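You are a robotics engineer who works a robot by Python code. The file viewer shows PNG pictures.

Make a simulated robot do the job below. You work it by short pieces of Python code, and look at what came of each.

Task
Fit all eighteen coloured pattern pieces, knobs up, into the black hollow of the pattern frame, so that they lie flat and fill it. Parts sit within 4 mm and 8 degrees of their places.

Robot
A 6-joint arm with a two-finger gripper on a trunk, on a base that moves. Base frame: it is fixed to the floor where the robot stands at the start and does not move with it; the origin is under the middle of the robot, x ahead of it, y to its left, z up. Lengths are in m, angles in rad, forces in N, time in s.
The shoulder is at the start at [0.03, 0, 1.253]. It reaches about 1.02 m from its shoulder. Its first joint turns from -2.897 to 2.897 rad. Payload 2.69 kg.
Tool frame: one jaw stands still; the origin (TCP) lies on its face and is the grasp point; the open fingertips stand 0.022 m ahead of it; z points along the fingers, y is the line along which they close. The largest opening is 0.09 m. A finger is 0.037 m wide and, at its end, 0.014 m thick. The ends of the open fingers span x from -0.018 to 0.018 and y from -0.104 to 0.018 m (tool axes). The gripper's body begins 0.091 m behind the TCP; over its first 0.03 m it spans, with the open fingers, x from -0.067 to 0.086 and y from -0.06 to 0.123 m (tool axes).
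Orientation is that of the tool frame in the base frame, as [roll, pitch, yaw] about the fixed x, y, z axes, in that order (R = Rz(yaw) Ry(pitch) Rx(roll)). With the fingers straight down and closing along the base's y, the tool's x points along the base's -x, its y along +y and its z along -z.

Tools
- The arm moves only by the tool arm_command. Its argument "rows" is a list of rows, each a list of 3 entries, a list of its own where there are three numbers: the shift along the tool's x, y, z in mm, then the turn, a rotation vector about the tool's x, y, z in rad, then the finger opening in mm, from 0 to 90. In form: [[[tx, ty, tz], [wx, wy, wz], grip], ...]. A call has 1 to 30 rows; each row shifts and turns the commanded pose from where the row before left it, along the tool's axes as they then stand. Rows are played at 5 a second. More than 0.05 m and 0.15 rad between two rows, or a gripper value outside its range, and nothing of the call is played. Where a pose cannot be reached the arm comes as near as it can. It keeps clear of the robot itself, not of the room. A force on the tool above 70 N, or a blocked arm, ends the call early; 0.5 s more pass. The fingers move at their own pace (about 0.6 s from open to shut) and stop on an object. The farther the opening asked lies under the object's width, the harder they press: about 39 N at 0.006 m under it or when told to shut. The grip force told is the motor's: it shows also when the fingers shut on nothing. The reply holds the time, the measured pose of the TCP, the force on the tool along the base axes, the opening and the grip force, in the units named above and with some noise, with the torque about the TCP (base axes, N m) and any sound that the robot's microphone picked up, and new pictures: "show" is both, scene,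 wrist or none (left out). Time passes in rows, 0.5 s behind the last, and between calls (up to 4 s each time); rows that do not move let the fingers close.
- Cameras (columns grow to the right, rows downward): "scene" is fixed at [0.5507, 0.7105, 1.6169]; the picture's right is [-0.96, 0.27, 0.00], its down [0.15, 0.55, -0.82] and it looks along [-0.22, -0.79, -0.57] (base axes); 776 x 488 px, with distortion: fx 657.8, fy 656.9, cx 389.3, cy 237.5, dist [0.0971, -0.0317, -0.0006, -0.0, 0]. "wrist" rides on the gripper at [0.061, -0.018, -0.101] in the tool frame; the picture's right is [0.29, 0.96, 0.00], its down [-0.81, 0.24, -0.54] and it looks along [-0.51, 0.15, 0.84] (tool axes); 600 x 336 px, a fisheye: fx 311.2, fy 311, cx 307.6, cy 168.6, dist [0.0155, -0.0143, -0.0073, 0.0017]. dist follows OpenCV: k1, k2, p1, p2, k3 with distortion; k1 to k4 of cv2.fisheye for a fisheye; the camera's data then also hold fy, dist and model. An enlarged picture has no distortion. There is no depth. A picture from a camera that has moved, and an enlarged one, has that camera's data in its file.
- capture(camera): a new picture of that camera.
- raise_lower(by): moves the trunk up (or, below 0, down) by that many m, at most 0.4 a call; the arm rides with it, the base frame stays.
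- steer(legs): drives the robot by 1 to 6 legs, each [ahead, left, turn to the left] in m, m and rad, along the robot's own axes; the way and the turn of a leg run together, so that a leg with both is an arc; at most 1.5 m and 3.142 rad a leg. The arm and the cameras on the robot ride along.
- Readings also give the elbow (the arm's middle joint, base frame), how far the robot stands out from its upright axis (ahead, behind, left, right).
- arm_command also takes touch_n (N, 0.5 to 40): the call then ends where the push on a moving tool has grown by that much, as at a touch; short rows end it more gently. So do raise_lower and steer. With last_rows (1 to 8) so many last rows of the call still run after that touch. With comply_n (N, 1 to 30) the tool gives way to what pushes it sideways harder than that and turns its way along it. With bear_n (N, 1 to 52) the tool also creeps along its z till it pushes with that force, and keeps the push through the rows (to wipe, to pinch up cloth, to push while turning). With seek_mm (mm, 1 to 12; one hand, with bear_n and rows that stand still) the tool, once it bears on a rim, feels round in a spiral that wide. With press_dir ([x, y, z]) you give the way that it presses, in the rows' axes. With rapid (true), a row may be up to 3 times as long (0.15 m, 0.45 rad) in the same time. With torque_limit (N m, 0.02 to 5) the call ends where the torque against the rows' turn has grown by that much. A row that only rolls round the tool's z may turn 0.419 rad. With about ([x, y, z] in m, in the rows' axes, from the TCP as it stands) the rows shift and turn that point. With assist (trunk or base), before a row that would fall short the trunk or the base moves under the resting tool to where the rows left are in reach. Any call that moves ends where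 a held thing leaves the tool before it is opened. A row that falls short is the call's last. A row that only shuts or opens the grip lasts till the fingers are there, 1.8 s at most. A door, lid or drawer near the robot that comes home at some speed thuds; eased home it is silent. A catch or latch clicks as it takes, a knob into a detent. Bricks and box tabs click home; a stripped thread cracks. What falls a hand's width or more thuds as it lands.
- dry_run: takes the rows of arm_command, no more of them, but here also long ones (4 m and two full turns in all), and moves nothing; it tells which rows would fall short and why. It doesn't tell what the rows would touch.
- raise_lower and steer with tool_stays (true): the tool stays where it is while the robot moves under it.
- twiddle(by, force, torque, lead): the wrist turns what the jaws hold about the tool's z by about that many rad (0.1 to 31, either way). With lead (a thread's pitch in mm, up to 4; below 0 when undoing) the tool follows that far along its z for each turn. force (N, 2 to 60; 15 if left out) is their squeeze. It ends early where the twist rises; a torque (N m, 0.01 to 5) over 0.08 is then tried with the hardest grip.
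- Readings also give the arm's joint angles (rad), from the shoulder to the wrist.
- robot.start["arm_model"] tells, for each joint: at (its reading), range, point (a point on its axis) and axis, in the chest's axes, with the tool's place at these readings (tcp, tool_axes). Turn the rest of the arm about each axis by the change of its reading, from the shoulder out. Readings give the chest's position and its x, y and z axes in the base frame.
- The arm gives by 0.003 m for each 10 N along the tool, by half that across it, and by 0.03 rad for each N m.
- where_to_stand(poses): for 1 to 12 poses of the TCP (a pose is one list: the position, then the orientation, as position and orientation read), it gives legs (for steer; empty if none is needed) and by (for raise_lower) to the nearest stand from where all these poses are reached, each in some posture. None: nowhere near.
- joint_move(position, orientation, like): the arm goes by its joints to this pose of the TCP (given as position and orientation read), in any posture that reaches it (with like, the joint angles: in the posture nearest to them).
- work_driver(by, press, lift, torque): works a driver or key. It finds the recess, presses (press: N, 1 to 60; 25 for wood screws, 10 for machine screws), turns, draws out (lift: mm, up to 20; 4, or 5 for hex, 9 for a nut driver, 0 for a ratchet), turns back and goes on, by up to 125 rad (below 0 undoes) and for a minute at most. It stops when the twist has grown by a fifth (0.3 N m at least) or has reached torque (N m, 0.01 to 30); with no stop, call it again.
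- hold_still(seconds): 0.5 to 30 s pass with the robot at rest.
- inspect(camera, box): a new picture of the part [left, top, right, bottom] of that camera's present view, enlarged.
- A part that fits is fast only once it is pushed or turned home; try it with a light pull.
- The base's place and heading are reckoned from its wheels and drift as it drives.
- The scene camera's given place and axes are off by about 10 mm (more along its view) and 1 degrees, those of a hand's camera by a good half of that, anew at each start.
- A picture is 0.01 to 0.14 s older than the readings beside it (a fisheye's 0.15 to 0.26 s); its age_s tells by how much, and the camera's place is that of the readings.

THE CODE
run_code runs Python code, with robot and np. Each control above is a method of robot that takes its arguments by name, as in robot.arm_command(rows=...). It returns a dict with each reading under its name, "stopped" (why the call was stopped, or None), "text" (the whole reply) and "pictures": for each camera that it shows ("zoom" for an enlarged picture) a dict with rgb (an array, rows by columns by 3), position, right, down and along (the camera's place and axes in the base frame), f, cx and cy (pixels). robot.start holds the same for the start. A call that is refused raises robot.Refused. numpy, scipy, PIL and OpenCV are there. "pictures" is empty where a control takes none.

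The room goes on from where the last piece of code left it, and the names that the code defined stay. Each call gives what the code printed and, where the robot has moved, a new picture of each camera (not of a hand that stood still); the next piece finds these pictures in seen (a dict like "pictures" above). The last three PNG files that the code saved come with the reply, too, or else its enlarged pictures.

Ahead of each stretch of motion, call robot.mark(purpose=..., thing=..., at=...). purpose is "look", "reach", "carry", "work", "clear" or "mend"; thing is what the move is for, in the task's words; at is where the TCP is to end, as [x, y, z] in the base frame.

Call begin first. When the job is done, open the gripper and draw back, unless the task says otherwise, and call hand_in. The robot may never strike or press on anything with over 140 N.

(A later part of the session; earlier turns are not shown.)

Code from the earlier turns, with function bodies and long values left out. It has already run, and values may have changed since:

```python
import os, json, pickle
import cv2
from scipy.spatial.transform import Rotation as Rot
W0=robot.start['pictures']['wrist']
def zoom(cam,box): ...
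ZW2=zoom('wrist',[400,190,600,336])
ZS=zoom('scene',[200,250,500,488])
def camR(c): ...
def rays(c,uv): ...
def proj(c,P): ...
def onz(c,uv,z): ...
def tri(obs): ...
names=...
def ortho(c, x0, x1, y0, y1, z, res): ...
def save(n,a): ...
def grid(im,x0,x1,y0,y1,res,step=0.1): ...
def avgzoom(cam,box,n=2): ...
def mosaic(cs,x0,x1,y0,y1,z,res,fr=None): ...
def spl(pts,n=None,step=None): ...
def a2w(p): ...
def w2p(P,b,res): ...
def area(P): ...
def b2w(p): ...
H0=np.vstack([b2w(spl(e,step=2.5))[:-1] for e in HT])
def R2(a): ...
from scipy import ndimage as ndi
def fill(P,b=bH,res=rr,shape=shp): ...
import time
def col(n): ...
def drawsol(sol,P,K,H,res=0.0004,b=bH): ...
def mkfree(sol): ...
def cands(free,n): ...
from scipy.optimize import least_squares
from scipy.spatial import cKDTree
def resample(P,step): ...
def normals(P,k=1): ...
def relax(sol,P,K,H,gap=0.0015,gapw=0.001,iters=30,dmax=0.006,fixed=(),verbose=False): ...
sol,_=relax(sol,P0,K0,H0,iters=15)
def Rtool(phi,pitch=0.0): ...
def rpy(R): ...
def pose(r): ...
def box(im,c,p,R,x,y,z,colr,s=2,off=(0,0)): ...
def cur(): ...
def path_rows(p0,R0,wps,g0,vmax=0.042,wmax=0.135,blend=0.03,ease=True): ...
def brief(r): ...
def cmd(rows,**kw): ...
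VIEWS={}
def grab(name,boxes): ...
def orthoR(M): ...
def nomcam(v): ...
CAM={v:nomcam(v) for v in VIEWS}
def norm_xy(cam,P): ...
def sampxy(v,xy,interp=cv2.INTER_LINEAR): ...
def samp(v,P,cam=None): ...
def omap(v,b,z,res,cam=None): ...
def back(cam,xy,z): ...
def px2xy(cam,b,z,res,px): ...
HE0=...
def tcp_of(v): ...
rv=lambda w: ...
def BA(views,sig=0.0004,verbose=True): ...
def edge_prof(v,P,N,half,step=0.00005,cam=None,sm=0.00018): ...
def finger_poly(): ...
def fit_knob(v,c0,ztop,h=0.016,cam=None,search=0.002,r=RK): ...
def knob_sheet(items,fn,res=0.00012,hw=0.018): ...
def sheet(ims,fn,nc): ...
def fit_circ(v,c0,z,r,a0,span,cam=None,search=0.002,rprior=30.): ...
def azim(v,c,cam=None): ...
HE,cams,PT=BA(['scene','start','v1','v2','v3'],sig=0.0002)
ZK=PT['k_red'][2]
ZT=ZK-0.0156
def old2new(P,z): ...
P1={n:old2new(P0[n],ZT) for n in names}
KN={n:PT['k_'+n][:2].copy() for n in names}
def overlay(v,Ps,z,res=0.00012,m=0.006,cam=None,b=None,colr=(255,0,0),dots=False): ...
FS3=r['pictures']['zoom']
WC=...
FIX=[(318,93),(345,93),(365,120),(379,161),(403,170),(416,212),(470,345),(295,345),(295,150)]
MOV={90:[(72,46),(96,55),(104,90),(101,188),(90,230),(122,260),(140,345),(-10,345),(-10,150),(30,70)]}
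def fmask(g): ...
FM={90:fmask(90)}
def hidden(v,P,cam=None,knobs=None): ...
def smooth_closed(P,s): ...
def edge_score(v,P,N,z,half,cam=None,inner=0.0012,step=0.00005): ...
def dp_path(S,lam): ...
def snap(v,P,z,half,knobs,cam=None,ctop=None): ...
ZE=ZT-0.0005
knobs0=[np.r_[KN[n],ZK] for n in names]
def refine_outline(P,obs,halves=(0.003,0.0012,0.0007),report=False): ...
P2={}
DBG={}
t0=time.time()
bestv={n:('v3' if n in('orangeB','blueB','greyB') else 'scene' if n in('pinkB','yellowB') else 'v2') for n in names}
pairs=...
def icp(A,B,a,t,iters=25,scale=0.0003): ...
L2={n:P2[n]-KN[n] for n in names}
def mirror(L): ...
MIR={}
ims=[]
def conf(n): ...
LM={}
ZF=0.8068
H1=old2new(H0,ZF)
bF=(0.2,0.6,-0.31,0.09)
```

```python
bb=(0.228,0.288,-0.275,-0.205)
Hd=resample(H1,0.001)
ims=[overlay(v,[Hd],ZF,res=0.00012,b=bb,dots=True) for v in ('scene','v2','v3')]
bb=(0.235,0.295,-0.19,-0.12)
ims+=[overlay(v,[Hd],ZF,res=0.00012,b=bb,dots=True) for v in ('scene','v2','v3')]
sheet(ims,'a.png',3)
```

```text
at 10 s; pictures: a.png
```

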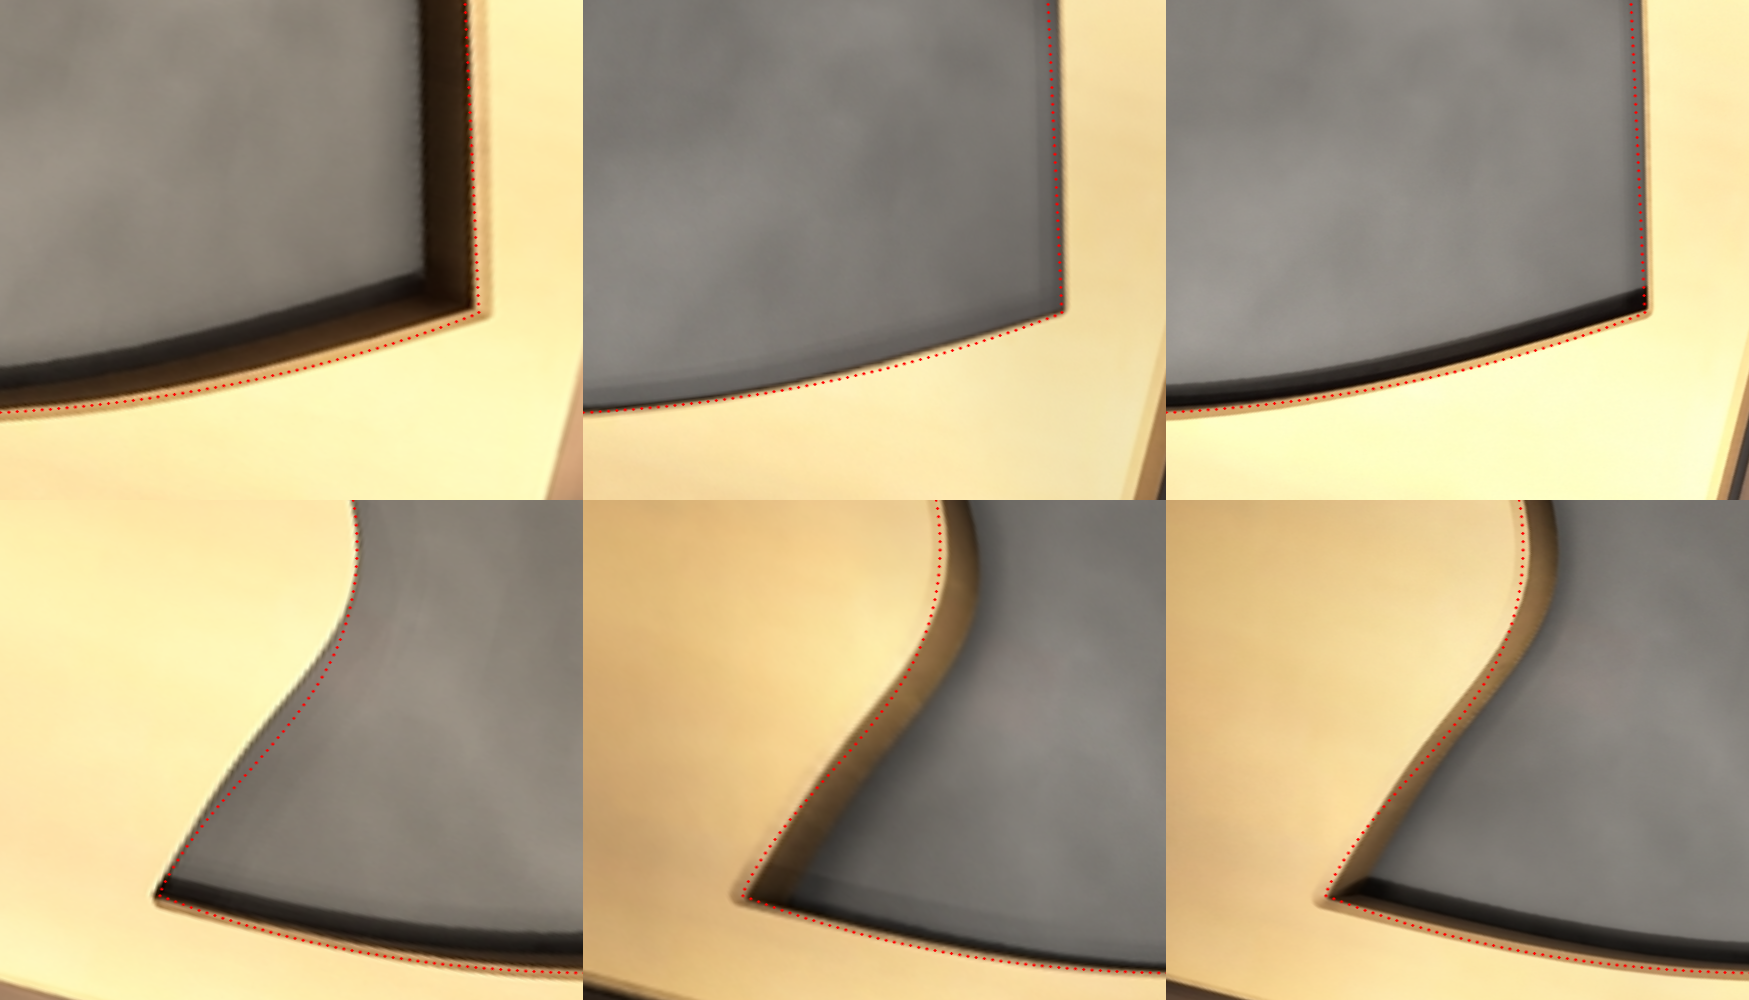

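```python
def rim_meas(v,H,z,half,cam=None,knobs=None,extra=None):
    # H clockwise: normals point into the hollow
    N=normals(smooth_closed(H,1.0)); P3=np.c_[H,np.full(len(H),z)]; N3=np.c_[N,np.zeros(len(N))]
    t,c,g,ok=edge_prof(v,P3,N3,half+0.0006,cam=cam)
    ok&=~hidden(v,P3,cam,knobs)&~hidden(v,P3+N3*0.002,cam,knobs)&~hidden(v,P3-N3*0.002,cam,knobs)
    co,ok2=samp(v,P3-N3*(half+0.0015),cam); ok&=ok2
    ok&=(co[:,0]>110)&(co[:,2]<0.85*co[:,0])&(co[:,1]>0.68*co[:,0])
    if extra is not None: ok&=extra
    Y=ndi.gaussian_filter1d(c[...,0]*0.6+c[...,1]*0.4,0.00015/(t[1]-t[0]),axis=1,order=1,mode='nearest')/(t[1]-t[0])*1e-3
    S=np.sqrt(np.maximum(-Y,0)/np.maximum(co[:,:1],50))*ok[:,None]*(np.abs(t)<=half)
    k=dp_path(S,0.02); return t[k],S[np.arange(len(H)),k]*ok,N
def scene_ok(H,z):
    uv=norm_xy(CAM['scene'],np.c_[H,np.full(len(H),z)])*657.8+[389.3,237.5]
    return ~((uv[:,0]<296)&(uv[:,1]>314))
H=resample(H1 if area(H1)<0 else H1[::-1],0.0005); ZR=0.8058
for half in (0.003,0.0015,0.001):
    H=resample(H,0.0005); E=[];Wt=[];TN=[]
    for v in ('scene','v1','v2','v3'):
        ex=(H[:,0]<0.535)&(scene_ok(H,ZR) if v=='scene' else True)
        e,s,N=rim_meas(v,H,ZR,half,extra=ex); tn=((H-CAM[v][0][:2])*N).sum(1)/(CAM[v][0][2]-ZR)
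        E.append(e); TN.append(tn); Wt.append(np.minimum(s,1)**2*np.where(tn>0,1,0.4)/(1+(tn/0.9)**2))
    E=np.array(E);Wt=np.array(Wt);TN=np.array(TN); W=Wt.sum(0); e=(E*Wt).sum(0)/np.maximum(W,1e-9); W=np.minimum(W,0.2)+1e-6
    em=e.copy(); e=ndi.gaussian_filter1d(e*W,2,mode='wrap')/ndi.gaussian_filter1d(W,2,mode='wrap'); H=smooth_closed(H+N*e[:,None],0.6)
HC=Wt.sum(0)
for i,v in enumerate(('scene','v1','v2','v3')):
    for lo,hi in ((-2,-0.7),(-0.7,-0.2),(-0.2,0.2),(0.2,0.7),(0.7,2)):
        m=(Wt[i]>0.02)&(TN[i]>lo)&(TN[i]<hi)&((Wt>0.02).sum(0)>=3)
        if m.sum()>10: print(v,lo,hi,m.sum(),'%.2f sd %.2f'%(np.median((E[i]-em)[m])*1e3,np.std((E[i]-em)[m])*1e3))
H2=H.copy()
Hg=H2[HC>0.02]; 
c0=np.array([0.4,-0.145]); M=((H2-c0)*[1,-1])[HC>0.02]; M=M[M[:,0]<0.08]
a,t,e,p=icp(M,H2[::-1],np.radians(-30),c0); print('sym',np.degrees(a)/2,t,e.mean()*1e3,e.std()*1e3)
```

```text
scene -2 -0.7 583 -0.77 sd 0.13
scene -0.7 -0.2 226 -0.40 sd 0.13
scene -0.2 0.2 229 -0.10 sd 0.08
scene 0.2 0.7 120 0.16 sd 0.05
scene 0.7 2 833 0.24 sd 0.20
v1 -2 -0.7 714 -0.97 sd 0.15
v1 -0.7 -0.2 243 -0.24 sd 0.09
v1 -0.2 0.2 160 0.05 sd 0.05
v1 0.2 0.7 443 0.13 sd 0.04
v1 0.7 2 431 0.39 sd 0.10
v2 -2 -0.7 713 -0.51 sd 0.11
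v2 -0.7 -0.2 244 0.01 sd 0.10
v2 -0.2 0.2 161 0.14 sd 0.05
v2 0.2 0.7 452 0.09 sd 0.05
v2 0.7 2 421 0.02 sd 0.11
v3 -2 -0.7 500 -0.95 sd 0.19
v3 -0.7 -0.2 437 -0.35 sd 0.07
v3 -0.2 0.2 171 -0.15 sd 0.06
v3 0.2 0.7 254 -0.03 sd 0.05
v3 0.7 2 264 0.13 sd 0.09
sym -14.376106431834303 [ 0.40198056 -0.13725276] 0.03929263539324328 0.4261701772216223
at 10 s; pictures: none, as the robot has not moved
```

```python
ZR=0.8063
def trace_rim(H,views,halves,z,xmax=0.535,knobs=None):
    for half in halves:
        H=resample(H,0.0005); E=[];Wt=[];TN=[]
        for v,w in views:
            ex=(H[:,0]<xmax)&(scene_ok(H,z) if v=='scene' else True)
            e,s,N=rim_meas(v,H,z,half,extra=ex,knobs=knobs); tn=((H-CAM[v][0][:2])*N).sum(1)/(CAM[v][0][2]-z)
            E.append(e); TN.append(tn); Wt.append(w*np.minimum(s,1)**2*np.where(tn>-0.2,1,0.4)/(1+(tn/0.8)**2))
        E=np.array(E);Wt=np.array(Wt);TN=np.array(TN); W=Wt.sum(0); e=(E*Wt).sum(0)/np.maximum(W,1e-9); W=np.minimum(W,0.2)+1e-6
        em=e.copy(); e=ndi.gaussian_filter1d(e*W,2,mode='wrap')/ndi.gaussian_filter1d(W,2,mode='wrap'); H=smooth_closed(H+N*e[:,None],0.4)
    for i,(v,w) in enumerate(views):
        s=''
        for lo,hi in ((-2,-0.7),(-0.7,-0.2),(-0.2,0.2),(0.2,0.7),(0.7,2)):
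            m=(Wt[i]>0.02)&(TN[i]>lo)&(TN[i]<hi)&((Wt>0.02).sum(0)>=2)
            s+=' | %.2f sd %.2f'%(np.median((E[i]-em)[m])*1e3,np.std((E[i]-em)[m])*1e3) if m.sum()>10 else ' | -'
        print(v,s)
    return H,Wt.sum(0)
H2,HC=trace_rim(H2,[('scene',1),('v1',0.5),('v2',1),('v3',1)],(0.0015,0.001),ZR)
M=((H2-c0)*[1,-1])[HC>0.02]; M=M[M[:,0]<0.08]
a,t,e,p=icp(M,H2[::-1],np.radians(-30),c0); print('sym',np.degrees(a)/2,t,e.mean()*1e3,e.std()*1e3)
AX=a/2; UB=np.array([np.cos(AX),np.sin(AX)]); VB=np.array([-np.sin(AX),np.cos(AX)])
# initial layout in the new frame
SOL={n:(sol[n][0],old2new(sol[n][1][None],ZF)[0]) for n in names}
SOL['red']=(np.radians(-10),SOL['red'][1]+[-0.008,-0.012])
ZERO={n:np.zeros(2) for n in names}
Hcut=H2.copy()
S1,_=relax({n:SOL[n] for n in names if n!='red'},LM,ZERO,H2,gap=0.001,gapw=0.001,iters=15)
S1['red']=SOL['red']
# red against the cream and oranges only
Q=np.vstack([LM[n]@R2(S1[n][0]).T+S1[n][1] for n in ('cream','orangeA','orangeB')])
ca=AX-(MIR[('red','red')][0]/2); ca=(ca+np.pi/2)%np.pi-np.pi/2
ctr=S1['cream'][1]; best=None
for du in np.arange(0.05,0.085,0.0005):
    Pq=LM['red']@R2(ca).T+ctr+du*UB; d=cKDTree(Q).query(Pq)[0]; sc=np.exp(-((d-0.001)/0.0007)**2).sum()
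    if best is None or sc>best[0]: best=(sc,du)
print(best,np.degrees(ca)); S1['red']=(ca,ctr+best[1]*UB)
save('a.png',drawsol(S1,LM,ZERO,H2,res=0.0003,b=bF))
```

```text
scene  | 0.01 sd 0.10 | -0.00 sd 0.03 | -0.06 sd 0.07 | -0.02 sd 0.03 | 0.01 sd 0.04
v1  | -0.28 sd 0.10 | -0.05 sd 0.05 | 0.04 sd 0.04 | 0.04 sd 0.04 | 0.24 sd 0.08
v2  | 0.34 sd 0.22 | 0.14 sd 0.09 | 0.11 sd 0.05 | 0.00 sd 0.06 | -0.13 sd 0.07
v3  | -0.30 sd 0.13 | -0.09 sd 0.08 | -0.01 sd 0.03 | -0.04 sd 0.04 | 0.09 sd 0.06
sym -14.383337276844653 [ 0.40195407 -0.13737706] 0.0013351379809074069 0.09411497950923954
gap pp 0.91 sd 0.14  wall 0.89 sd 0.19
(np.float64(288.53917070844864), np.float64(0.06150000000000001)) -10.27291795035435
at 10 s; pictures: a.png
```

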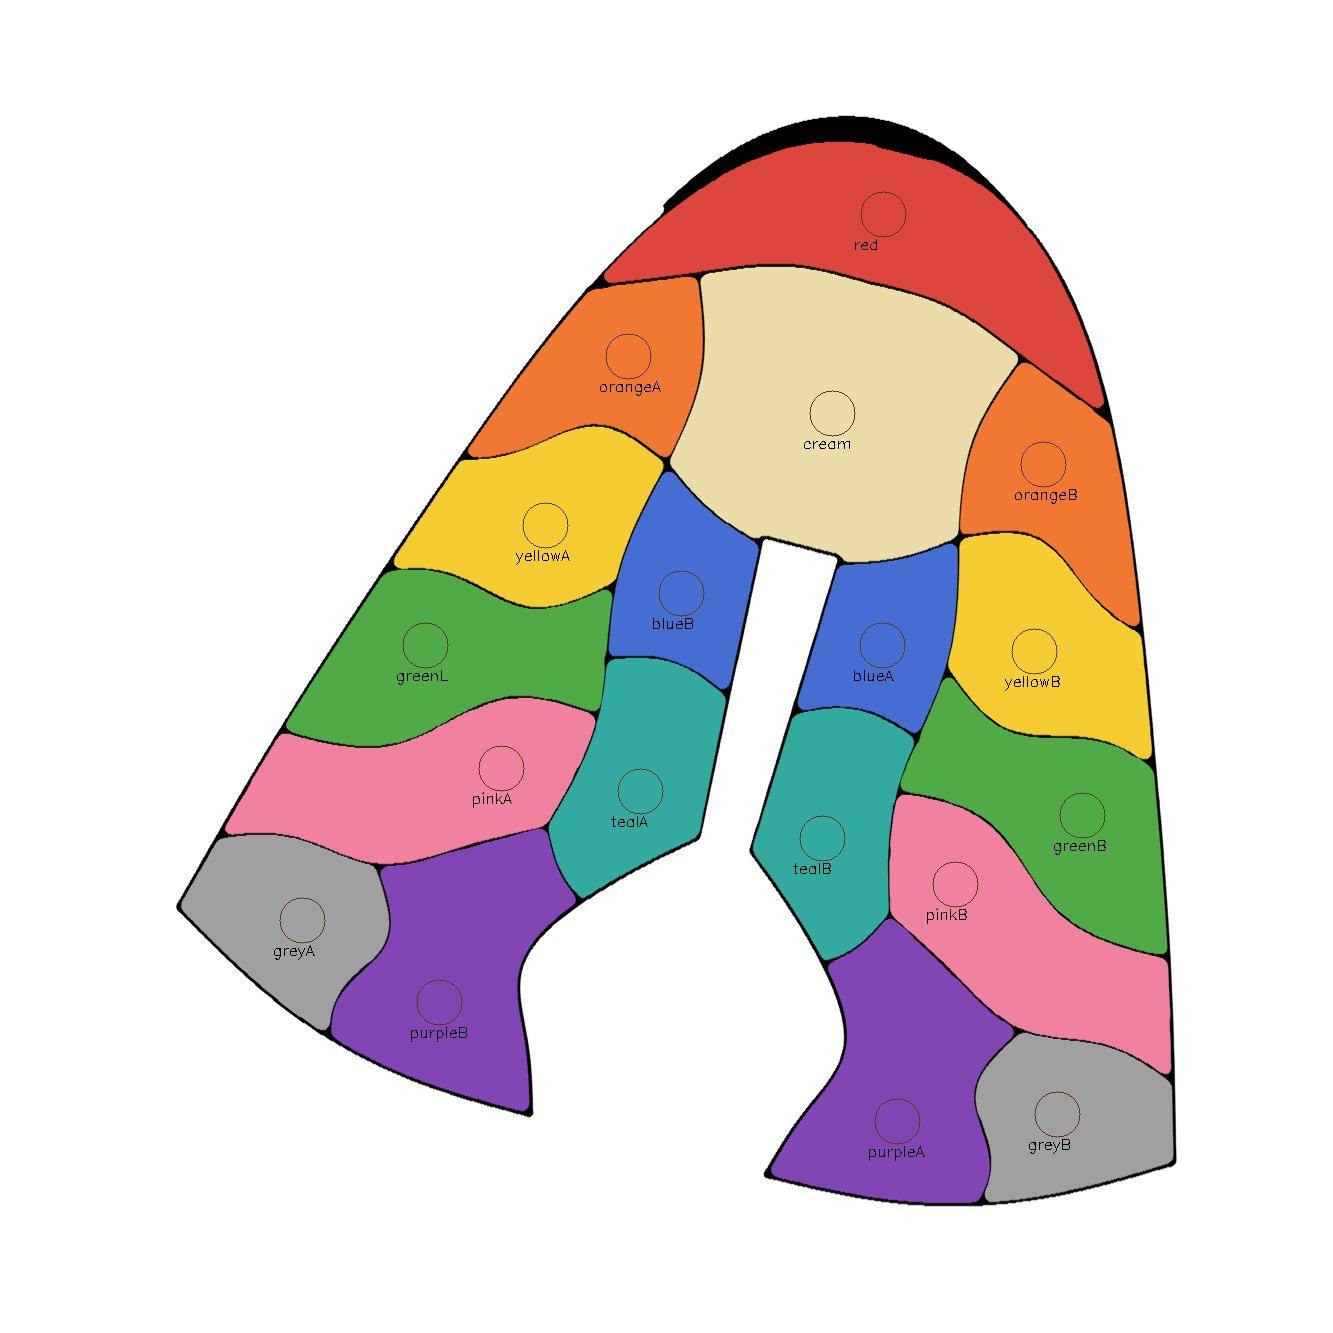

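```python
t8=VIEWS['v3']['tiles'][8]
def toolray(t,px):
    xy=(np.array(px,float)-[t['cx'],t['cy']])/t['f']; d=HE[1]@np.r_[xy,1]; return d/d[2]
for px in ((487,188),(512,167),(372,535),(548,598)):
    d=toolray(t8,px); print(px,d.round(4),'at z=.022:',(HE[0]+d*(0.022-HE[0][2])).round(4))
# rectify the pad on the plane y=0 (tool frame)
def toolmap(v,y,res=0.0001):
    xs=np.arange(0.03,-0.03,-res); zs=np.arange(-0.04,0.035,res); Z,X=np.meshgrid(zs,xs,indexing='ij')
    c,ok=samp(v,np.c_[X.ravel(),np.full(X.size,y),Z.ravel()],HE); im=np.clip(c,0,255).astype(np.uint8).reshape(X.shape+(3,)).copy()
    for x in (-0.018,0,0.018): cv2.line(im,(int((0.03-x)/res),0),(int((0.03-x)/res),2000),(255,0,0),1)
    for z in (0,0.022): cv2.line(im,(0,int((z+0.04)/res)),(2000,int((z+0.04)/res)),(255,0,0),1)
    return im
save('a.png',np.hstack([toolmap('v3',y) for y in (-0.002,0,0.002)]))
p,R=tcp_of('v3')
fc={**FS3,'position':CAM['scene'][0],'right':CAM['scene'][1][:,0],'down':CAM['scene'][1][:,1],'along':CAM['scene'][1][:,2]}
im=cv2.resize(FS3['rgb'],None,fx=2,fy=2,interpolation=cv2.INTER_CUBIC); box(im,fc,p,R,(-0.018,0.018),(0,0.014),(0.022,0),(255,0,0)); save('b.png',im[200:800,400:1200])
print(HE[0])
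bw=(0.0,0.7,-0.85,0.1)
save('c.png',np.vstack([grid(omap(v,bw,0.795,0.001),*bw,0.001) for v in ('scene','v2')]))
```

```text
(487, 188) [-0.3335  0.1525  1.    ] at z=.022: [ 0.0142 -0.0012  0.022 ]
(512, 167) [-0.3174  0.1625  1.    ] at z=.022: [0.0162 0.     0.022 ]
(372, 535) [-0.5792  0.1529  1.    ] at z=.022: [-0.0161 -0.0012  0.022 ]
(548, 598) [-0.5932  0.2796  1.    ] at z=.022: [-0.0179  0.0145  0.022 ]
[ 0.05535855 -0.02003949 -0.10142077]
at 10 s; pictures: a.png, b.png, c.png
```

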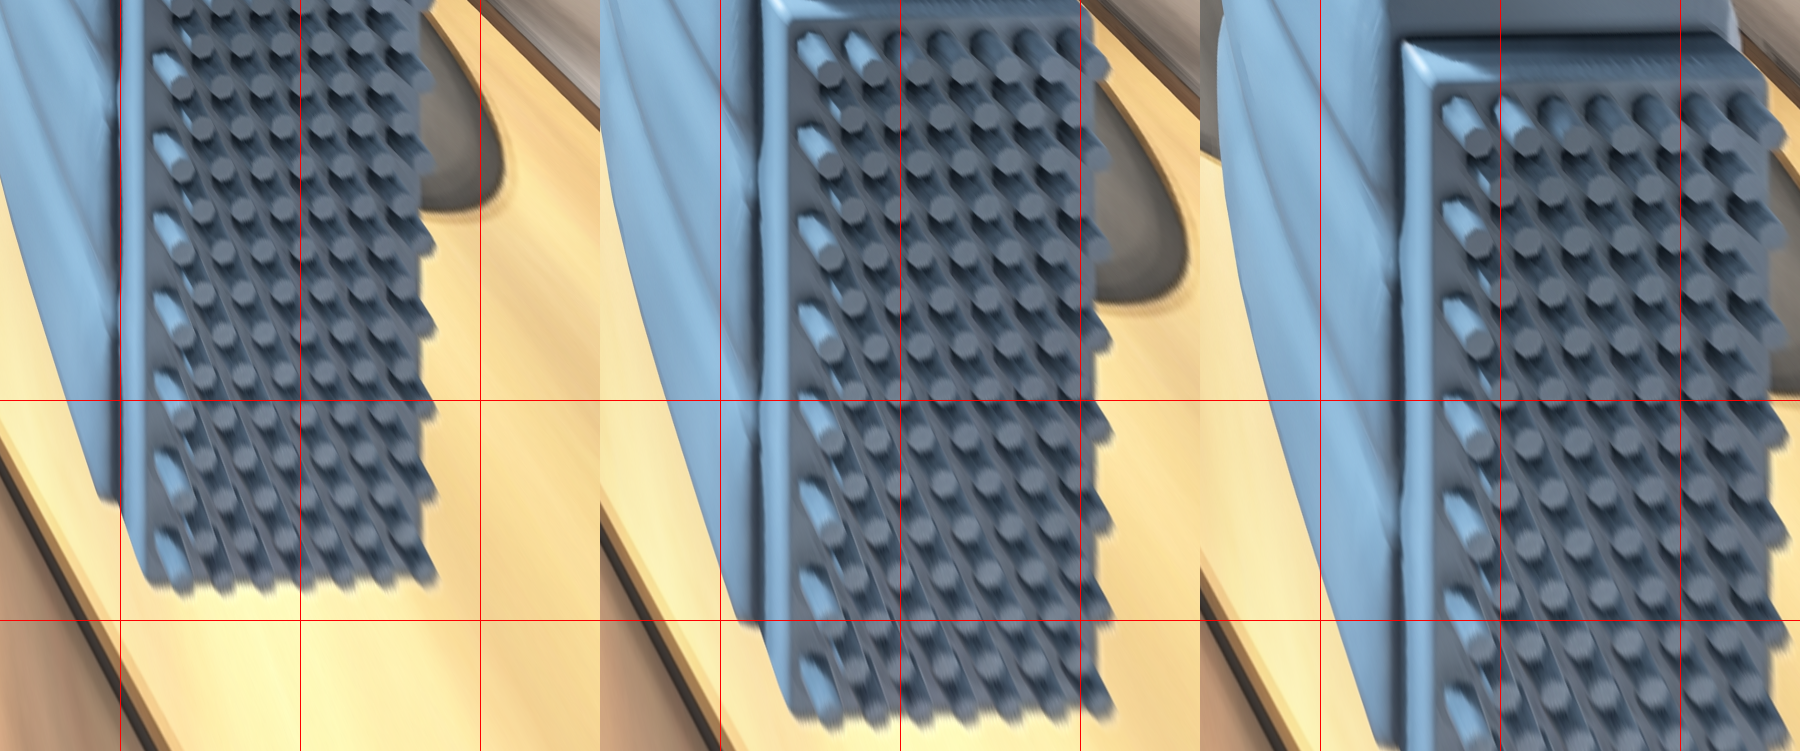

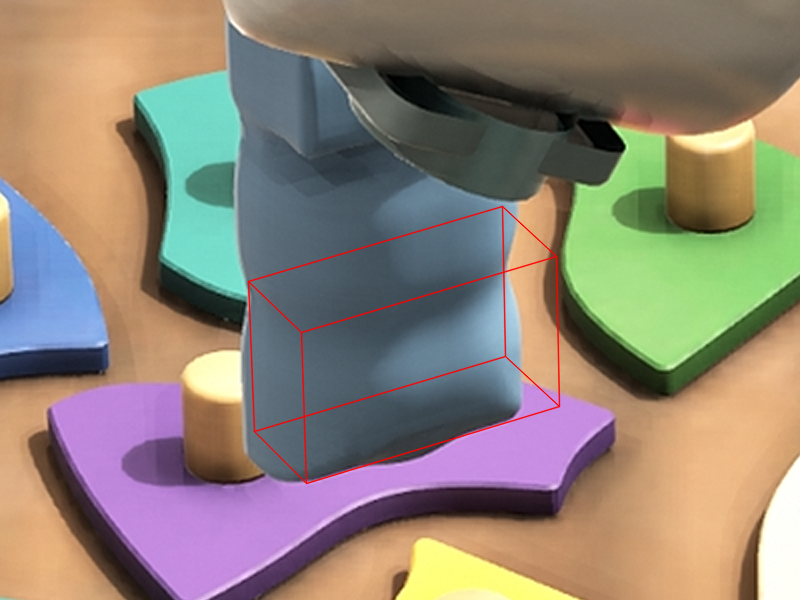

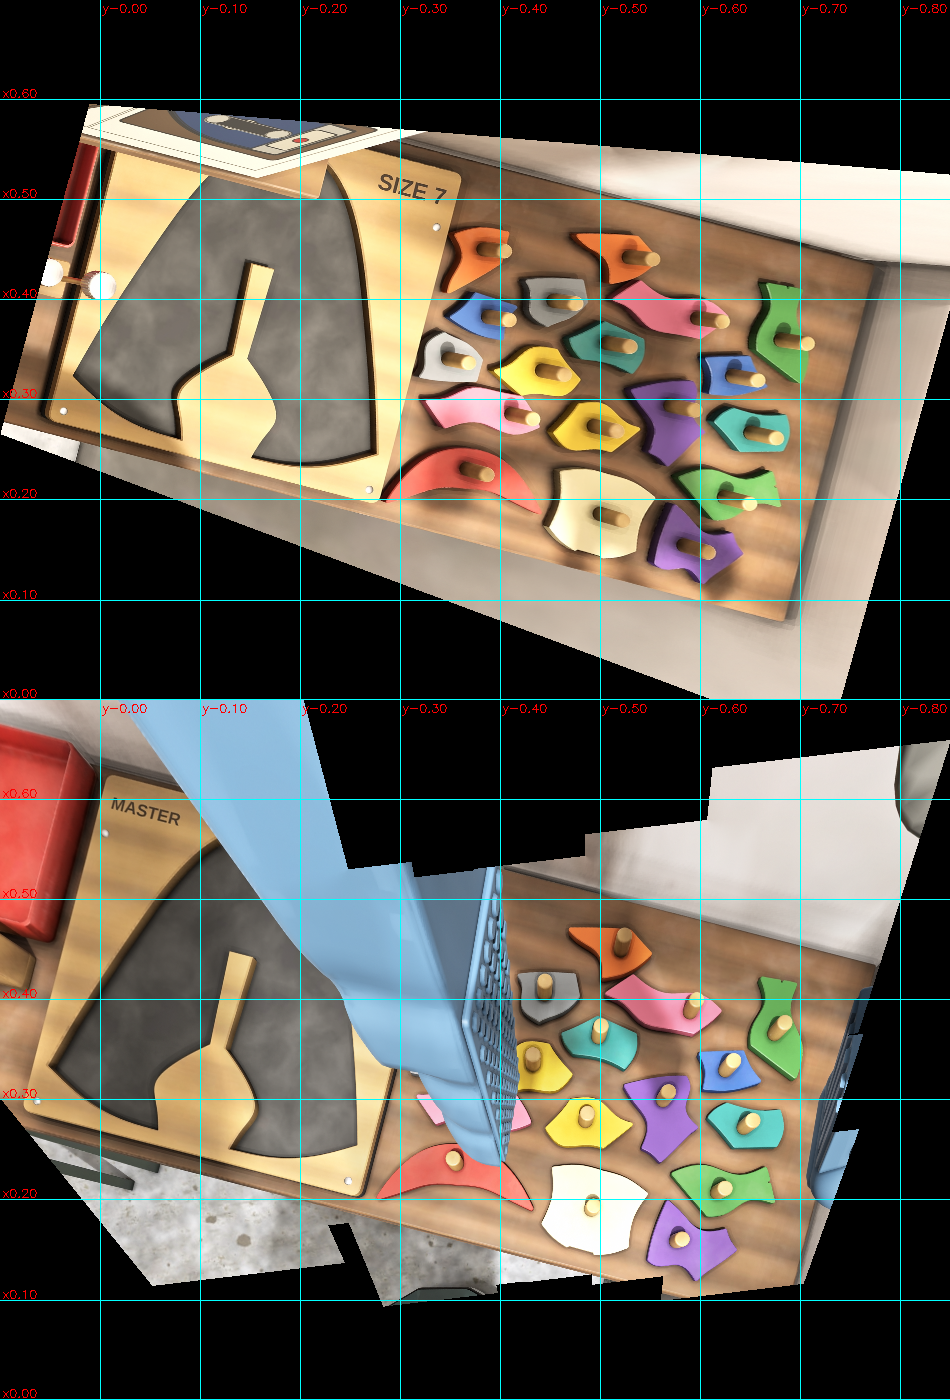

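```python
# toe of the hollow from the red piece (hidden so far)
redW=LM['red']@R2(S1['red'][0]).T+S1['red'][1]; Nr=normals(smooth_closed(redW,3)); off=smooth_closed(redW,3)+Nr*0.0009
U0=(H2@UB); m=U0>0.562; i0,i1=None,None
k=np.argmin(U0); Hr=np.roll(H2,-k,0); ur=Hr@UB; idx=np.nonzero(ur>0.555)[0]
o=off[(off@UB>0.555)&(Nr@UB>0)]; o=o[np.argsort(-(o@VB))]
if (Hr[idx[0]]@VB)<(Hr[idx[-1]]@VB): o=o[::-1]
H3=resample(np.vstack([Hr[:idx[0]],o,Hr[idx[-1]+1:]]),0.0005)
NOM,info=relax(S1,LM,ZERO,H3,gap=0.0009,gapw=0.0009,iters=8,dmax=0.0025)
UW,VW=0.615,-0.643
order=['greyB','purpleA','greyA','purpleB','pinkB','tealB','pinkA','tealA','greenB','blueA','greenL','blueB','yellowB','yellowA','red','orangeB','orangeA','cream']
def world(n,ps): return LM[n]@R2(ps[0]).T+ps[1]
def sdist(P,Qs):
    """signed clearance of the points P to the outlines Qs (normals outward from the obstacle)"""
    Q=np.vstack([q for q in Qs]); N=np.vstack([normals(q,1) for q in Qs]); d,k=cKDTree(Q).query(P)
    s=((P-Q[k])*N[k]).sum(1); return np.where(d<0.0006,s,np.sign(s)*d)
from scipy.optimize import minimize
def entry(n,placed,lim=0.0035,target=0.0025,nom=None):
    nom=nom or NOM[n]
    Qs=[resample(H3,0.0002)]+[resample(world(m,ps),0.0002) for m,ps in placed.items()]
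    Q=np.vstack(Qs); N=np.vstack([normals(q,2) for q in Qs]); tr=cKDTree(Q); rad=np.sqrt((LM[n]**2).sum(1).mean())
    def clr(x):
        P=world(n,(nom[0]+x[2]*1e-3/rad,nom[1]+x[:2]*1e-3)); d,k=tr.query(P); s=((P-Q[k])*N[k]).sum(1); return np.where(d<0.0004,s,np.sign(s)*d)*1e3
    def cost(x):
        c=clr(x); sm=-np.log(np.exp(-np.clip(c,-5,20)/0.1).sum()+np.exp(-target*1e3/0.1)*30)*0.1
        return -sm+0.012*(x[:2]**2).sum()+0.03*x[2]**2+max(0,np.linalg.norm(x[:2])-lim*1e3)**2
    s=minimize(cost,np.zeros(3),method='Nelder-Mead',options=dict(initial_simplex=np.r_[np.zeros((1,3)),np.eye(3)*0.5],xatol=0.01,fatol=0.001))
    x=s.x; return (nom[0]+x[2]*1e-3/rad,nom[1]+x[:2]*1e-3),clr(x).min(),clr(np.zeros(3)).min(),x
def test(order):
    pl={}
    for n in order:
        e=entry(n,pl); print('%-8s clear %.2f (nominal %.2f) shift'%(n,e[1],e[2]),e[3].round(1)); pl[n]=NOM[n]
test(order); print()
test(['purpleA','greyB','tealB','pinkB','blueA','greenB','yellowB','purpleB','greyA','tealA','pinkA','blueB','greenL','yellowA','orangeA','orangeB','red','cream'])
```

```text
gap pp 0.92 sd 0.14  wall 0.90 sd 0.12
greyB    clear 2.80 (nominal 0.74) shift [ 1.7  2.  -0.2]
purpleA  clear 0.72 (nominal 0.71) shift [ 0.1 -0.  -0. ]
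greyA    clear 2.83 (nominal 0.82) shift [ 0.6 -2.5  0.2]
purpleB  clear 0.76 (nominal 0.79) shift [ 0.1 -0.   0. ]
pinkB    clear 2.12 (nominal 0.67) shift [ 3.4  1.2 -0.4]
tealB    clear 0.62 (nominal 0.62) shift [ 0.1 -0.1 -0.1]
pinkA    clear 2.14 (nominal 0.64) shift [ 2.4 -2.7  0.4]
tealA    clear 0.60 (nominal 0.59) shift [0.1 0.  0.1]
greenB   clear 0.59 (nominal 0.60) shift [ 0.1 -0.1 -0.2]
blueA    clear 0.67 (nominal 0.63) shift [ 1.9 -0.8 -0.2]
greenL   clear 0.59 (nominal 0.56) shift [0.1 0.1 0.2]
blueB    clear 0.73 (nominal 0.71) shift [ 2.1 -0.2  0.1]
yellowB  clear 0.68 (nominal 0.63) shift [ 0.3 -0.1 -0.1]
yellowA  clear 0.73 (nominal 0.69) shift [ 0.3 -0.1  0.2]
red      clear 2.56 (nominal 0.72) shift [-3.4  0.8  0. ]
orangeB  clear 1.04 (nominal 0.64) shift [1.7 2.5 1.3]
orangeA  clear 1.02 (nominal 0.64) shift [ 0.2 -3.  -1.3]
cream    clear 0.71 (nominal 0.69) shift [-0.  0. -0.]

purpleA  clear 2.56 (nominal 0.79) shift [ 1.5 -3.2  0.6]
greyB    clear 0.76 (nominal 0.71) shift [ 0.1 -0.1  0.1]
tealB    clear 1.52 (nominal 0.62) shift [ 2.9 -2.1 -1. ]
pinkB    clear 1.07 (nominal 0.67) shift [ 3.  -0.5 -1.5]
blueA    clear 2.59 (nominal 0.63) shift [ 1.9 -2.9 -0.4]
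greenB   clear 0.60 (nominal 0.60) shift [ 0.1 -0.1 -0.2]
yellowB  clear 0.68 (nominal 0.63) shift [ 0.3 -0.1 -0.1]
purpleB  clear 2.61 (nominal 0.79) shift [ 2.9  2.  -0.7]
greyA    clear 0.79 (nominal 0.79) shift [ 0.2 -0.  -0. ]
tealA    clear 1.48 (nominal 0.59) shift [3.6 0.4 0.8]
pinkA    clear 1.09 (nominal 0.64) shift [ 2.9 -1.   1.5]
blueB    clear 2.58 (nominal 0.71) shift [3.1 1.5 0.3]
greenL   clear 0.59 (nominal 0.56) shift [0.1 0.1 0.2]
yellowA  clear 0.73 (nominal 0.69) shift [ 0.3 -0.1  0.2]
orangeA  clear 1.56 (nominal 0.64) shift [ 2.  -3.  -0.3]
orangeB  clear 1.55 (nominal 0.64) shift [3.2 1.7 0.3]
red      clear 0.81 (nominal 0.72) shift [-0.1 -0.1 -0. ]
cream    clear 0.71 (nominal 0.69) shift [-0.  0. -0.]
at 10 s; pictures: none, as the robot has not moved
```

```python
WN={n:world(n,NOM[n]) for n in names}
ADJ={n:[m for m in names if m!=n and (cKDTree(WN[m]).query(WN[n])[0]<0.0016).sum()>6] for n in names}
print(ADJ)
import functools
@functools.lru_cache(None)
def ec(n,fs): return entry(n,{m:NOM[m] for m in fs},lim=0.004)[1]
leg=['purpleA','greyB','tealB','pinkB','blueA','greenB','yellowB','orangeB']
t0=time.time()
def dp(items,pre=frozenset()):
    best={frozenset():(0,[])}
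    for k in range(len(items)):
        nb={}
        for S,(c,o) in best.items():
            for n in items:
                if n in S: continue
                cl=ec(n,frozenset((S|pre)&set(ADJ[n]))); c2=c+np.exp(-cl/0.5); S2=S|{n}
                if S2 not in nb or c2<nb[S2][0]: nb[S2]=(c2,o+[(n,round(cl,2))])
        best=nb
    return list(best.values())[0]
print(dp(leg),time.time()-t0)
print(dp(leg,frozenset(['cream'])))
print(dp(leg,frozenset(['cream','red'])),time.time()-t0)
print(ec('cream',frozenset(['red'])),ec('cream',frozenset()),ec('red',frozenset(['cream'])))
```

```text
{'greenL': ['tealA', 'pinkA', 'yellowA', 'blueB'], 'blueA': ['greenB', 'cream', 'tealB', 'yellowB'], 'tealA': ['greenL', 'pinkA', 'purpleB', 'blueB'], 'greenB': ['blueA', 'tealB', 'yellowB', 'pinkB'], 'purpleA': ['tealB', 'pinkB', 'greyB'], 'pinkA': ['greenL', 'tealA', 'purpleB', 'greyA'], 'purpleB': ['tealA', 'pinkA', 'greyA'], 'cream': ['blueA', 'orangeA', 'red', 'orangeB', 'blueB'], 'yellowA': ['greenL', 'orangeA', 'blueB'], 'tealB': ['blueA', 'greenB', 'purpleA', 'pinkB'], 'orangeA': ['cream', 'yellowA', 'red'], 'greyA': ['pinkA', 'purpleB'], 'yellowB': ['blueA', 'greenB', 'orangeB'], 'pinkB': ['greenB', 'purpleA', 'tealB', 'greyB'], 'red': ['cream', 'orangeA', 'orangeB'], 'orangeB': ['cream', 'yellowB', 'red'], 'blueB': ['greenL', 'tealA', 'cream', 'yellowA'], 'greyB': ['purpleA', 'pinkB']}
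(np.float64(0.4991084857245228), [('tealB', np.float64(2.79)), ('orangeB', np.float64(2.79)), ('blueA', np.float64(2.58)), ('yellowB', np.float64(1.33)), ('greenB', np.float64(1.29)), ('pinkB', np.float64(1.75)), ('greyB', np.float64(1.36)), ('purpleA', np.float64(0.7))]) 7.52826189994812
(np.float64(0.644139106215092), [('blueA', np.float64(2.78)), ('tealB', np.float64(1.79)), ('orangeB', np.float64(1.03)), ('yellowB', np.float64(1.33)), ('greenB', np.float64(1.29)), ('pinkB', np.float64(1.75)), ('greyB', np.float64(1.36)), ('purpleA', np.float64(0.7))])
(np.float64(0.6435307984979819), [('blueA', np.float64(2.78)), ('tealB', np.float64(1.79)), ('orangeB', np.float64(1.04)), ('yellowB', np.float64(1.33)), ('greenB', np.float64(1.29)), ('pinkB', np.float64(1.75)), ('greyB', np.float64(1.36)), ('purpleA', np.float64(0.7))]) 8.431785583496094
0.8781378944363432 2.7818505874908612 0.784703377430608
at 10 s; pictures: none, as the robot has not moved
```

```python
for pre in (['cream','red','greyB'],['cream','red','blueA'],['cream','red','orangeB']):
    print(pre,dp([n for n in leg if n not in pre],frozenset(pre)))
print(ec('cream',frozenset(['red','blueB'])),ec('cream',frozenset(['red','orangeB'])),ec('cream',frozenset(['red','orangeB','orangeA'])),ec('red',frozenset(['orangeB'])),ec('red',frozenset(['orangeB','orangeA'])))
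pickle.dump(dict(LM=LM,NOM=NOM,H3=H3,KN=KN,CAM=CAM,HE=HE),open('state.pkl','wb'))
```

```text
['cream', 'red', 'greyB'] (np.float64(0.8051693252074016), [('blueA', np.float64(2.78)), ('tealB', np.float64(1.79)), ('orangeB', np.float64(1.04)), ('yellowB', np.float64(1.33)), ('greenB', np.float64(1.29)), ('pinkB', np.float64(0.68)), ('purpleA', np.float64(0.7))])
['cream', 'red', 'blueA'] (np.float64(0.6396449727984084), [('tealB', np.float64(1.79)), ('orangeB', np.float64(1.04)), ('yellowB', np.float64(1.33)), ('greenB', np.float64(1.29)), ('pinkB', np.float64(1.75)), ('greyB', np.float64(1.36)), ('purpleA', np.float64(0.7))])
['cream', 'red', 'orangeB'] (np.float64(0.5179364509551951), [('blueA', np.float64(2.78)), ('tealB', np.float64(1.79)), ('yellowB', np.float64(1.33)), ('greenB', np.float64(1.29)), ('pinkB', np.float64(1.75)), ('greyB', np.float64(1.36)), ('purpleA', np.float64(0.7))])
0.8618038851536665 0.8272800711275176 0.7231885495659425 1.2187355268549653 0.8148610134085122
at 10 s; pictures: none, as the robot has not moved
```

```python
def camdict(v,t): return {**t,'position':CAM[v][0],'right':CAM[v][1][:,0],'down':CAM[v][1][:,1],'along':CAM[v][1][:,2]}
for a,b in (((416,301),(158,355)),((414,357),(181,365))):
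    print(tri([(camdict('scene',ZS),a),(camdict('start',ZW2),b)]))
print('bin corner',tri([(camdict('scene',ZS),(377,340)),(camdict('v2',VIEWS['v2']['tiles'][0]),proj(camdict('v2',VIEWS['v2']['tiles'][0]),[[0.6-455*0.0003,0.09-115*0.0003,ZF]])[0])]))
order=['greyB','red','cream','blueA','blueB','tealA','tealB','orangeB','orangeA','yellowA','yellowB','greenB','greenL','pinkA','pinkB','purpleA','greyA','purpleB']
SH=np.array([-0.12,-0.17])
def corners(x,y,z): return np.array([[a,b,c] for a in x for b in y for c in z])
BODY=np.vstack([corners((-0.067,0.02),(0.04,0.123),(-0.075,-0.17)),corners((0.05,0.086),(-0.042,0.0),(-0.088,-0.135)),corners((-0.042,0.035),(-0.062,),(-0.07,-0.15)),
   [[0.057*np.cos(a),0.057*np.sin(a),z] for a in np.radians(np.arange(0,360,20)) for z in (-0.19,-0.28)]])
TILT={n:0.0 for n in names}; TILT['red']=np.radians(11); TILT['orangeA']=np.radians(8)
def Rt(phi,tilt=0.0):
    R=Rtool(phi,-tilt); return R      # tilt>0: the hand's upper part leans toward tool +x
print('lean check',(Rt(0,0.1)@[0,0,-1]).round(3))
def wallclear(k,phi,tilt,z=0.826):
    R=Rt(phi,tilt); p=np.r_[k,z]+R[:,1]*0.007; B=BODY@R.T+p
    return min(UW-(B[:,:2]@UB).max(),(B[:,:2]@VB).min()-VW),B
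def fingerclear(k,phi,others,gap=0.025,c=0.0035):
    if not len(others): return 1
    R=Rtool(phi)[:2,:2]; q=(np.array(others)-k)@R; out=1
    for y0,y1 in ((0.007,0.007+c+0.018),(0.007+c-gap-0.018,-0.007)):
        d=np.hypot(np.maximum(np.abs(q[:,0])-0.0185,0),np.maximum(np.maximum(y0-q[:,1],q[:,1]-y1),0))-0.007; out=min(out,d.min())
    return out
def q7(k,phi): d=k-SH; return np.pi-phi+np.arctan2(d[1],d[0])
```

```text
(array([0.42969151, 0.08406105, 0.88972972]), [np.float64(0.000879933947092943), np.float64(0.0008799339470929902)])
(array([0.44221859, 0.13088437, 0.89072495]), [np.float64(0.00018944327036113067), np.float64(0.00018944327036109893)])
bin corner (array([0.45498526, 0.04546093, 0.81389702]), [np.float64(0.0011724473028574035), np.float64(0.0011724473028572751)])
lean check [0.1   0.    0.995]
at 10 s; pictures: none, as the robot has not moved
```

```python
SCREWS=np.array([[0.4297,0.084],[0.442,0.131]])
def screwclear(k,phi):
    R=Rtool(phi)[:2,:2]; q=(SCREWS-k)@R-[0,0.007]
    return (np.hypot(np.maximum(np.abs(q[:,0]-0.01)-0.077,0),np.maximum(np.maximum(-0.06-q[:,1],q[:,1]-0.123),0))-0.015).min()
def viscount(k,phi,refs,h=0.135):
    R=Rtool(phi); p=np.r_[k,ZR+0.004+h-0.101]+R[:,1]*0.007; cam=(p+R@HE[0],R@HE[1])
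    P=np.c_[refs[0],np.full(len(refs[0]),ZR)]; q=(P-cam[0])@cam[1]; uv=proj(WC,q)
    ok=(uv[:,1]>0)&(uv[:,1]<250)&(uv[:,0]>40)&(uv[:,0]<560)&~((uv[:,1]>85)&(uv[:,0]>215-(uv[:,1]-85)*0.45)&(uv[:,0]<370+(uv[:,1]-85)*0.45))
    N=refs[1][ok]; v=P[ok,:2]-k; J=np.c_[N,(N[:,1]*v[:,0]-N[:,0]*v[:,1])/0.04]
    C=np.linalg.inv(J.T@J+np.eye(3)*0.01); return np.sqrt(np.trace(C))
def plan(order,phi0,done=()):
    layers=[]; prev={phi0:(0,[])}
    for i,n in enumerate(order):
        placed=list(done)+order[:i]; rest=[KN[m] for m in order[i+1:]]; pk=[NOM[m][1] for m in placed]
        refs=(np.vstack([H3[::4]]+[WN[m][::4] for m in placed]),np.vstack([normals(H3)[::4]]+[normals(WN[m])[::4] for m in placed]))
        d0=(np.degrees(NOM[n][0])+180)%360-180; opts=[]
        for ph in range(-60,380,5):
            a=np.radians(ph)
            if abs(q7(KN[n],a))>2.75: continue
            wc=wallclear(KN[n],a,TILT[n])[0]; fc=fingerclear(KN[n],a,rest)
            if wc<0.012 or fc<0.004: continue
            for d in (d0,d0-360*np.sign(d0)):
                if abs(d)>215: continue
                b=np.radians(ph+d); k=NOM[n][1]
                if abs(q7(k,b))>2.75: continue
                wc2=wallclear(k,b,TILT[n])[0]; fc2=fingerclear(k,b,pk,0.021,0.002); sc=screwclear(k,b)
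                if wc2<0.012 or fc2<0.003 or sc<0.025: continue
                vc=viscount(k,b,refs)
                c=abs(d)*0.7+100*np.exp(-(min(wc,wc2)-0.012)/0.012)+40*np.exp(-(min(fc,fc2)-0.003)/0.003)+vc*150+max(0,abs(q7(k,b))-2.3)*40+max(0,abs(q7(KN[n],a))-2.3)*40
                opts.append((ph,ph+d,c,(round(wc*1e3),round(wc2*1e3),round(fc*1e3),round(fc2*1e3),round(sc*1e3),round(vc,2))))
        nx={}
        for ph,pb,c,inf in opts:
            bc=min(((pc+abs(ph-q)*0.5+max(0,abs(ph-q)-70)*0.7,pp) for q,(pc,pp) in prev.items()),key=lambda t:t[0])
            nx[pb]=(bc[0]+c,bc[1]+[(n,ph,round(pb,1),inf)])
        if not nx: print('none for',n); return
        prev=nx
    return min(prev.values(),key=lambda t:t[0])
c,PL=plan(order,195)
for x in PL: print(x)
```

```text
none for orangeA
Traceback (most recent call last):
  File "code35", line 39, in <module>
    c,PL=plan(order,195)
    ^^^^
TypeError: cannot unpack non-iterable NoneType object
at 10 s; pictures: none, as the robot has not moved
```

```python
for n,k in (('orangeA',KN['orangeA']),('red',NOM['red'][1])):
    print(n,k,k@UB)
    for tl in (0,8,12,15):
        print(tl,[(ph,round(wallclear(k,np.radians(ph),np.radians(tl))[0]*1e3)) for ph in range(150,240,10)])
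print([(ph,round(screwclear(NOM['orangeA'][1],np.radians(ph))*1e3),round(wallclear(NOM['orangeA'][1],np.radians(ph),0.15)[0]*1e3)) for ph in range(200,300,10)])
```

```text
orangeA [ 0.44413148 -0.51892123] 0.5591146631819914
0 [(150, -44), (160, -24), (170, -7), (180, 1), (190, -5), (200, -10), (210, -13), (220, -13), (230, -12)]
8 [(150, -33), (160, -12), (170, 4), (180, 11), (190, 4), (200, -1), (210, -5), (220, -7), (230, -7)]
12 [(150, -27), (160, -7), (170, 10), (180, 17), (190, 9), (200, 3), (210, -2), (220, -4), (230, -5)]
15 [(150, -23), (160, -2), (170, 14), (180, 20), (190, 13), (200, 6), (210, 1), (220, -2), (230, -3)]
red [ 0.53542213 -0.17493685] 0.5620953106356952
0 [(150, -47), (160, -26), (170, -10), (180, -2), (190, -8), (200, -13), (210, -16), (220, -16), (230, -15)]
8 [(150, -36), (160, -15), (170, 1), (180, 8), (190, 1), (200, -4), (210, -8), (220, -10), (230, -10)]
12 [(150, -30), (160, -10), (170, 7), (180, 14), (190, 6), (200, 0), (210, -5), (220, -7), (230, -8)]
15 [(150, -26), (160, -5), (170, 11), (180, 17), (190, 10), (200, 3), (210, -2), (220, -5), (230, -6)]
[(200, 48, 56), (210, 45, 52), (220, 36, 50), (230, 33, 50), (240, 47, 52), (250, 68, 55), (260, 87, 54), (270, 101, 46), (280, 109, 38), (290, 111, 25)]
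at 10 s; pictures: none, as the robot has not moved
```

```python
TILT['red']=np.radians(14); TILT['orangeA']=np.radians(12)
c,PL=plan(order,195)
for x in PL: print(x)
# hand-eye and map->base from all measured views
CAL={'views':{}}
def calib(verbose=True):
    vs=list(CAL['views']); T={v:tcp_of(v) for v in vs}; C0=np.array([0.33,-0.33,0.81])
    def un(x): return (HE0[0]+x[:3],HE0[1]@rv(x[3:6])),(x[6:9],rv(x[9:12]),1+x[12])
    def errs(x):
        he,Y=un(x); out=[]
        for v in vs:
            cp=C0+Y[2]*(Y[1]@(CAM[v][0]-C0))+Y[0]; R=Y[1]@CAM[v][1]@he[1].T; p=cp-R@he[0]
            out.append(np.r_[p-T[v][0],Rot.from_matrix(R@T[v][1].T).as_rotvec()])
        return np.array(out)
    def res(x):
        e=errs(x)/np.array([CAL['views'][v] for v in vs])
        return np.r_[e.ravel(),(HE0[0]+x[:3]-CAL['hep'])/CAL['hes'],x[3:6]/0.008,x[6:9]/0.01,x[9:11]/0.002,x[11]/0.005,x[12]/0.004]
    s=least_squares(res,np.zeros(13),x_scale=1e-3,loss='soft_l1',f_scale=2); he,Y=un(s.x); CAL['he']=he; CAL['Y']=Y; CAL['C0']=C0; CAL['err']=dict(zip(vs,errs(s.x)))
    if verbose: print('he',he[0].round(4),(s.x[3:6]*1e3).round(1),'Y',(s.x[6:]*1e3).round(1),'rms',(np.sqrt((errs(s.x)**2).mean(0))*1e3).round(2))
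def W2B(p,R):
    Y=CAL['Y'];C0=CAL['C0']; return C0+Y[2]*(Y[1]@(np.array(p)-C0))+Y[0],Y[1]@R
def B2W(p,R):
    Y=CAL['Y'];C0=CAL['C0']; return C0+Y[1].T@(np.array(p)-Y[0]-C0)/Y[2],Y[1].T@R
def predcam(v):
    p,R=B2W(*tcp_of(v)); he=CAL['he']; return p+R@he[0],R@he[1]
CAL['hep']=np.array([0.0573,-0.0186,-0.1014]); CAL['hes']=np.array([0.001,0.0007,0.002])
for v in ('v2','v3'): CAL['views'][v]=[0.0007]*3+[0.0015]*3
calib()
```

```text
none for greenL
Traceback (most recent call last):
  File "code37", line 3, in <module>
    c,PL=plan(order,195)
    ^^^^
TypeError: cannot unpack non-iterable NoneType object
at 10 s; pictures: none, as the robot has not moved
```

```python
n='greenL'; d=np.degrees(NOM[n][0]); print(KN[n],d)
for ph in range(90,290,15):
    a=np.radians(ph); b=np.radians(ph+d)
    print(ph,round(wallclear(KN[n],a,0)[0]*1e3),round(q7(KN[n],a),2),'place',round(ph+d),round(screwclear(NOM[n][1],b)*1e3),round(q7(NOM[n][1],b),2),round(fingerclear(NOM[n][1],b,[NOM[m][1] for m in order[:order.index(n)]],0.021,0.002)*1e3))
```

```text
[ 0.36192306 -0.66944236] 274.00512561201424
90 -44 0.77 place 364 52 -2.96 12
105 -48 0.51 place 379 39 -3.23 12
120 -42 0.24 place 394 20 -3.49 16
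135 -26 -0.02 place 409 7 -3.75 17
150 -1 -0.28 place 424 17 -4.01 14
165 29 -0.54 place 439 22 -4.27 11
180 22 -0.8 place 454 18 -4.54 14
195 12 -1.07 place 469 5 -4.8 20
210 -1 -1.33 place 484 -14 -5.06 25
225 -7 -1.59 place 499 -15 -5.32 26
240 -8 -1.85 place 514 -15 -5.58 23
255 -2 -2.11 place 529 -15 -5.84 17
270 -1 -2.37 place 544 -15 -6.11 10
285 3 -2.64 place 559 -15 -6.37 9
at 10 s; pictures: none, as the robot has not moved
```

```python
_sc=screwclear
def screwclear(k,phi): return _sc(k,phi)+0.006
c,PL=plan(order,195)
for x in PL: print(x)
CAL={'views':{}}
def calib(verbose=True):
    vs=list(CAL['views']); T={v:tcp_of(v) for v in vs}; C0=np.array([0.33,-0.33,0.81])
    def un(x): return (HE0[0]+x[:3],HE0[1]@rv(x[3:6])),(x[6:9],rv(x[9:12]),1+x[12])
    def errs(x):
        he,Y=un(x); out=[]
        for v in vs:
            cp=C0+Y[2]*(Y[1]@(CAM[v][0]-C0))+Y[0]; R=Y[1]@CAM[v][1]@he[1].T; p=cp-R@he[0]
            out.append(np.r_[p-T[v][0],Rot.from_matrix(R@T[v][1].T).as_rotvec()])
        return np.array(out)
    def res(x):
        e=errs(x)/np.array([CAL['views'][v] for v in vs])
        return np.r_[e.ravel(),(HE0[0]+x[:3]-CAL['hep'])/CAL['hes'],x[3:6]/0.008,x[6:9]/0.01,x[9:11]/0.002,x[11]/0.005,x[12]/0.004]
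    s=least_squares(res,np.zeros(13),x_scale=1e-3,loss='soft_l1',f_scale=2); he,Y=un(s.x); CAL['he']=he; CAL['Y']=Y; CAL['C0']=C0; CAL['err']=dict(zip(vs,errs(s.x)))
    if verbose: print('he',he[0].round(4),(s.x[3:6]*1e3).round(1),'Y',(s.x[6:]*1e3).round(1),'rms',(np.sqrt((errs(s.x)**2).mean(0))*1e3).round(2))
def W2B(p,R):
    Y=CAL['Y'];C0=CAL['C0']; return C0+Y[2]*(Y[1]@(np.array(p)-C0))+Y[0],Y[1]@R
def B2W(p,R):
    Y=CAL['Y'];C0=CAL['C0']; return C0+Y[1].T@(np.array(p)-Y[0]-C0)/Y[2],Y[1].T@R
def predcam(v):
    p,R=B2W(*tcp_of(v)); he=CAL['he']; return p+R@he[0],R@he[1]
CAL['hep']=np.array([0.0573,-0.0186,-0.1014]); CAL['hes']=np.array([0.001,0.0007,0.002])
for v in ('v2','v3'): CAL['views'][v]=[0.0007]*3+[0.0015]*3
calib()
```

```text
('greyB', 175, np.float64(191.5), (140, 239, 20, 1000, 202, np.float64(0.23)))
('red', 190, np.float64(179.8), (255, 16, 27, 245, 121, np.float64(0.53)))
('cream', 180, np.float64(181.1), (154, 59, 45, 34, 105, np.float64(0.23)))
('blueA', 180, np.float64(251.3), (60, 120, 16, 29, 177, np.float64(0.1)))
('blueB', 250, np.float64(166.1), (89, 111, 23, 25, 55, np.float64(0.13)))
('tealA', 95, np.float64(172.3), (33, 177, 25, 35, 55, np.float64(0.13)))
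('tealB', 155, np.float64(252.4), (54, 181, 30, 24, 178, np.float64(0.11)))
('orangeB', 180, np.float64(248.4), (29, 54, 42, 35, 198, np.float64(0.18)))
('orangeA', 180, np.float64(235.0), (17, 52, 46, 34, 44, np.float64(0.15)))
('yellowA', 220, np.float64(58.0), (153, 38, 35, 20, 48, np.float64(0.12)))
('yellowB', 20, np.float64(156.3), (96, 81, 9, 8, 150, np.float64(0.13)))
('greenB', 90, np.float64(234.1), (45, 146, 19, 15, 226, np.float64(0.1)))
('greenL', 165, np.float64(79.0), (29, 78, 50, 11, 28, np.float64(0.14)))
('pinkA', 15, np.float64(40.4), (17, 124, 53, 7, 46, np.float64(0.1)))
('pinkB', 10, np.float64(157.5), (154, 157, 84, 8, 157, np.float64(0.11)))
('purpleA', 155, np.float64(255.6), (66, 260, 103, 21, 224, np.float64(0.1)))
('greyA', 185, np.float64(323.7), (59, 208, 114, 47, 69, np.float64(0.17)))
('purpleB', 275, np.float64(65.9), (91, 183, 1000, 22, 72, np.float64(0.12)))
he [ 0.057  -0.0187 -0.1014] [-4.4  0.5  5.4] Y [-2.   0.9  0.1 -0.6  0.7 -0.6 -1.1] rms [0.19 0.36 0.33 0.2  0.28 0.26]
at 10 s; pictures: none, as the robot has not moved
```

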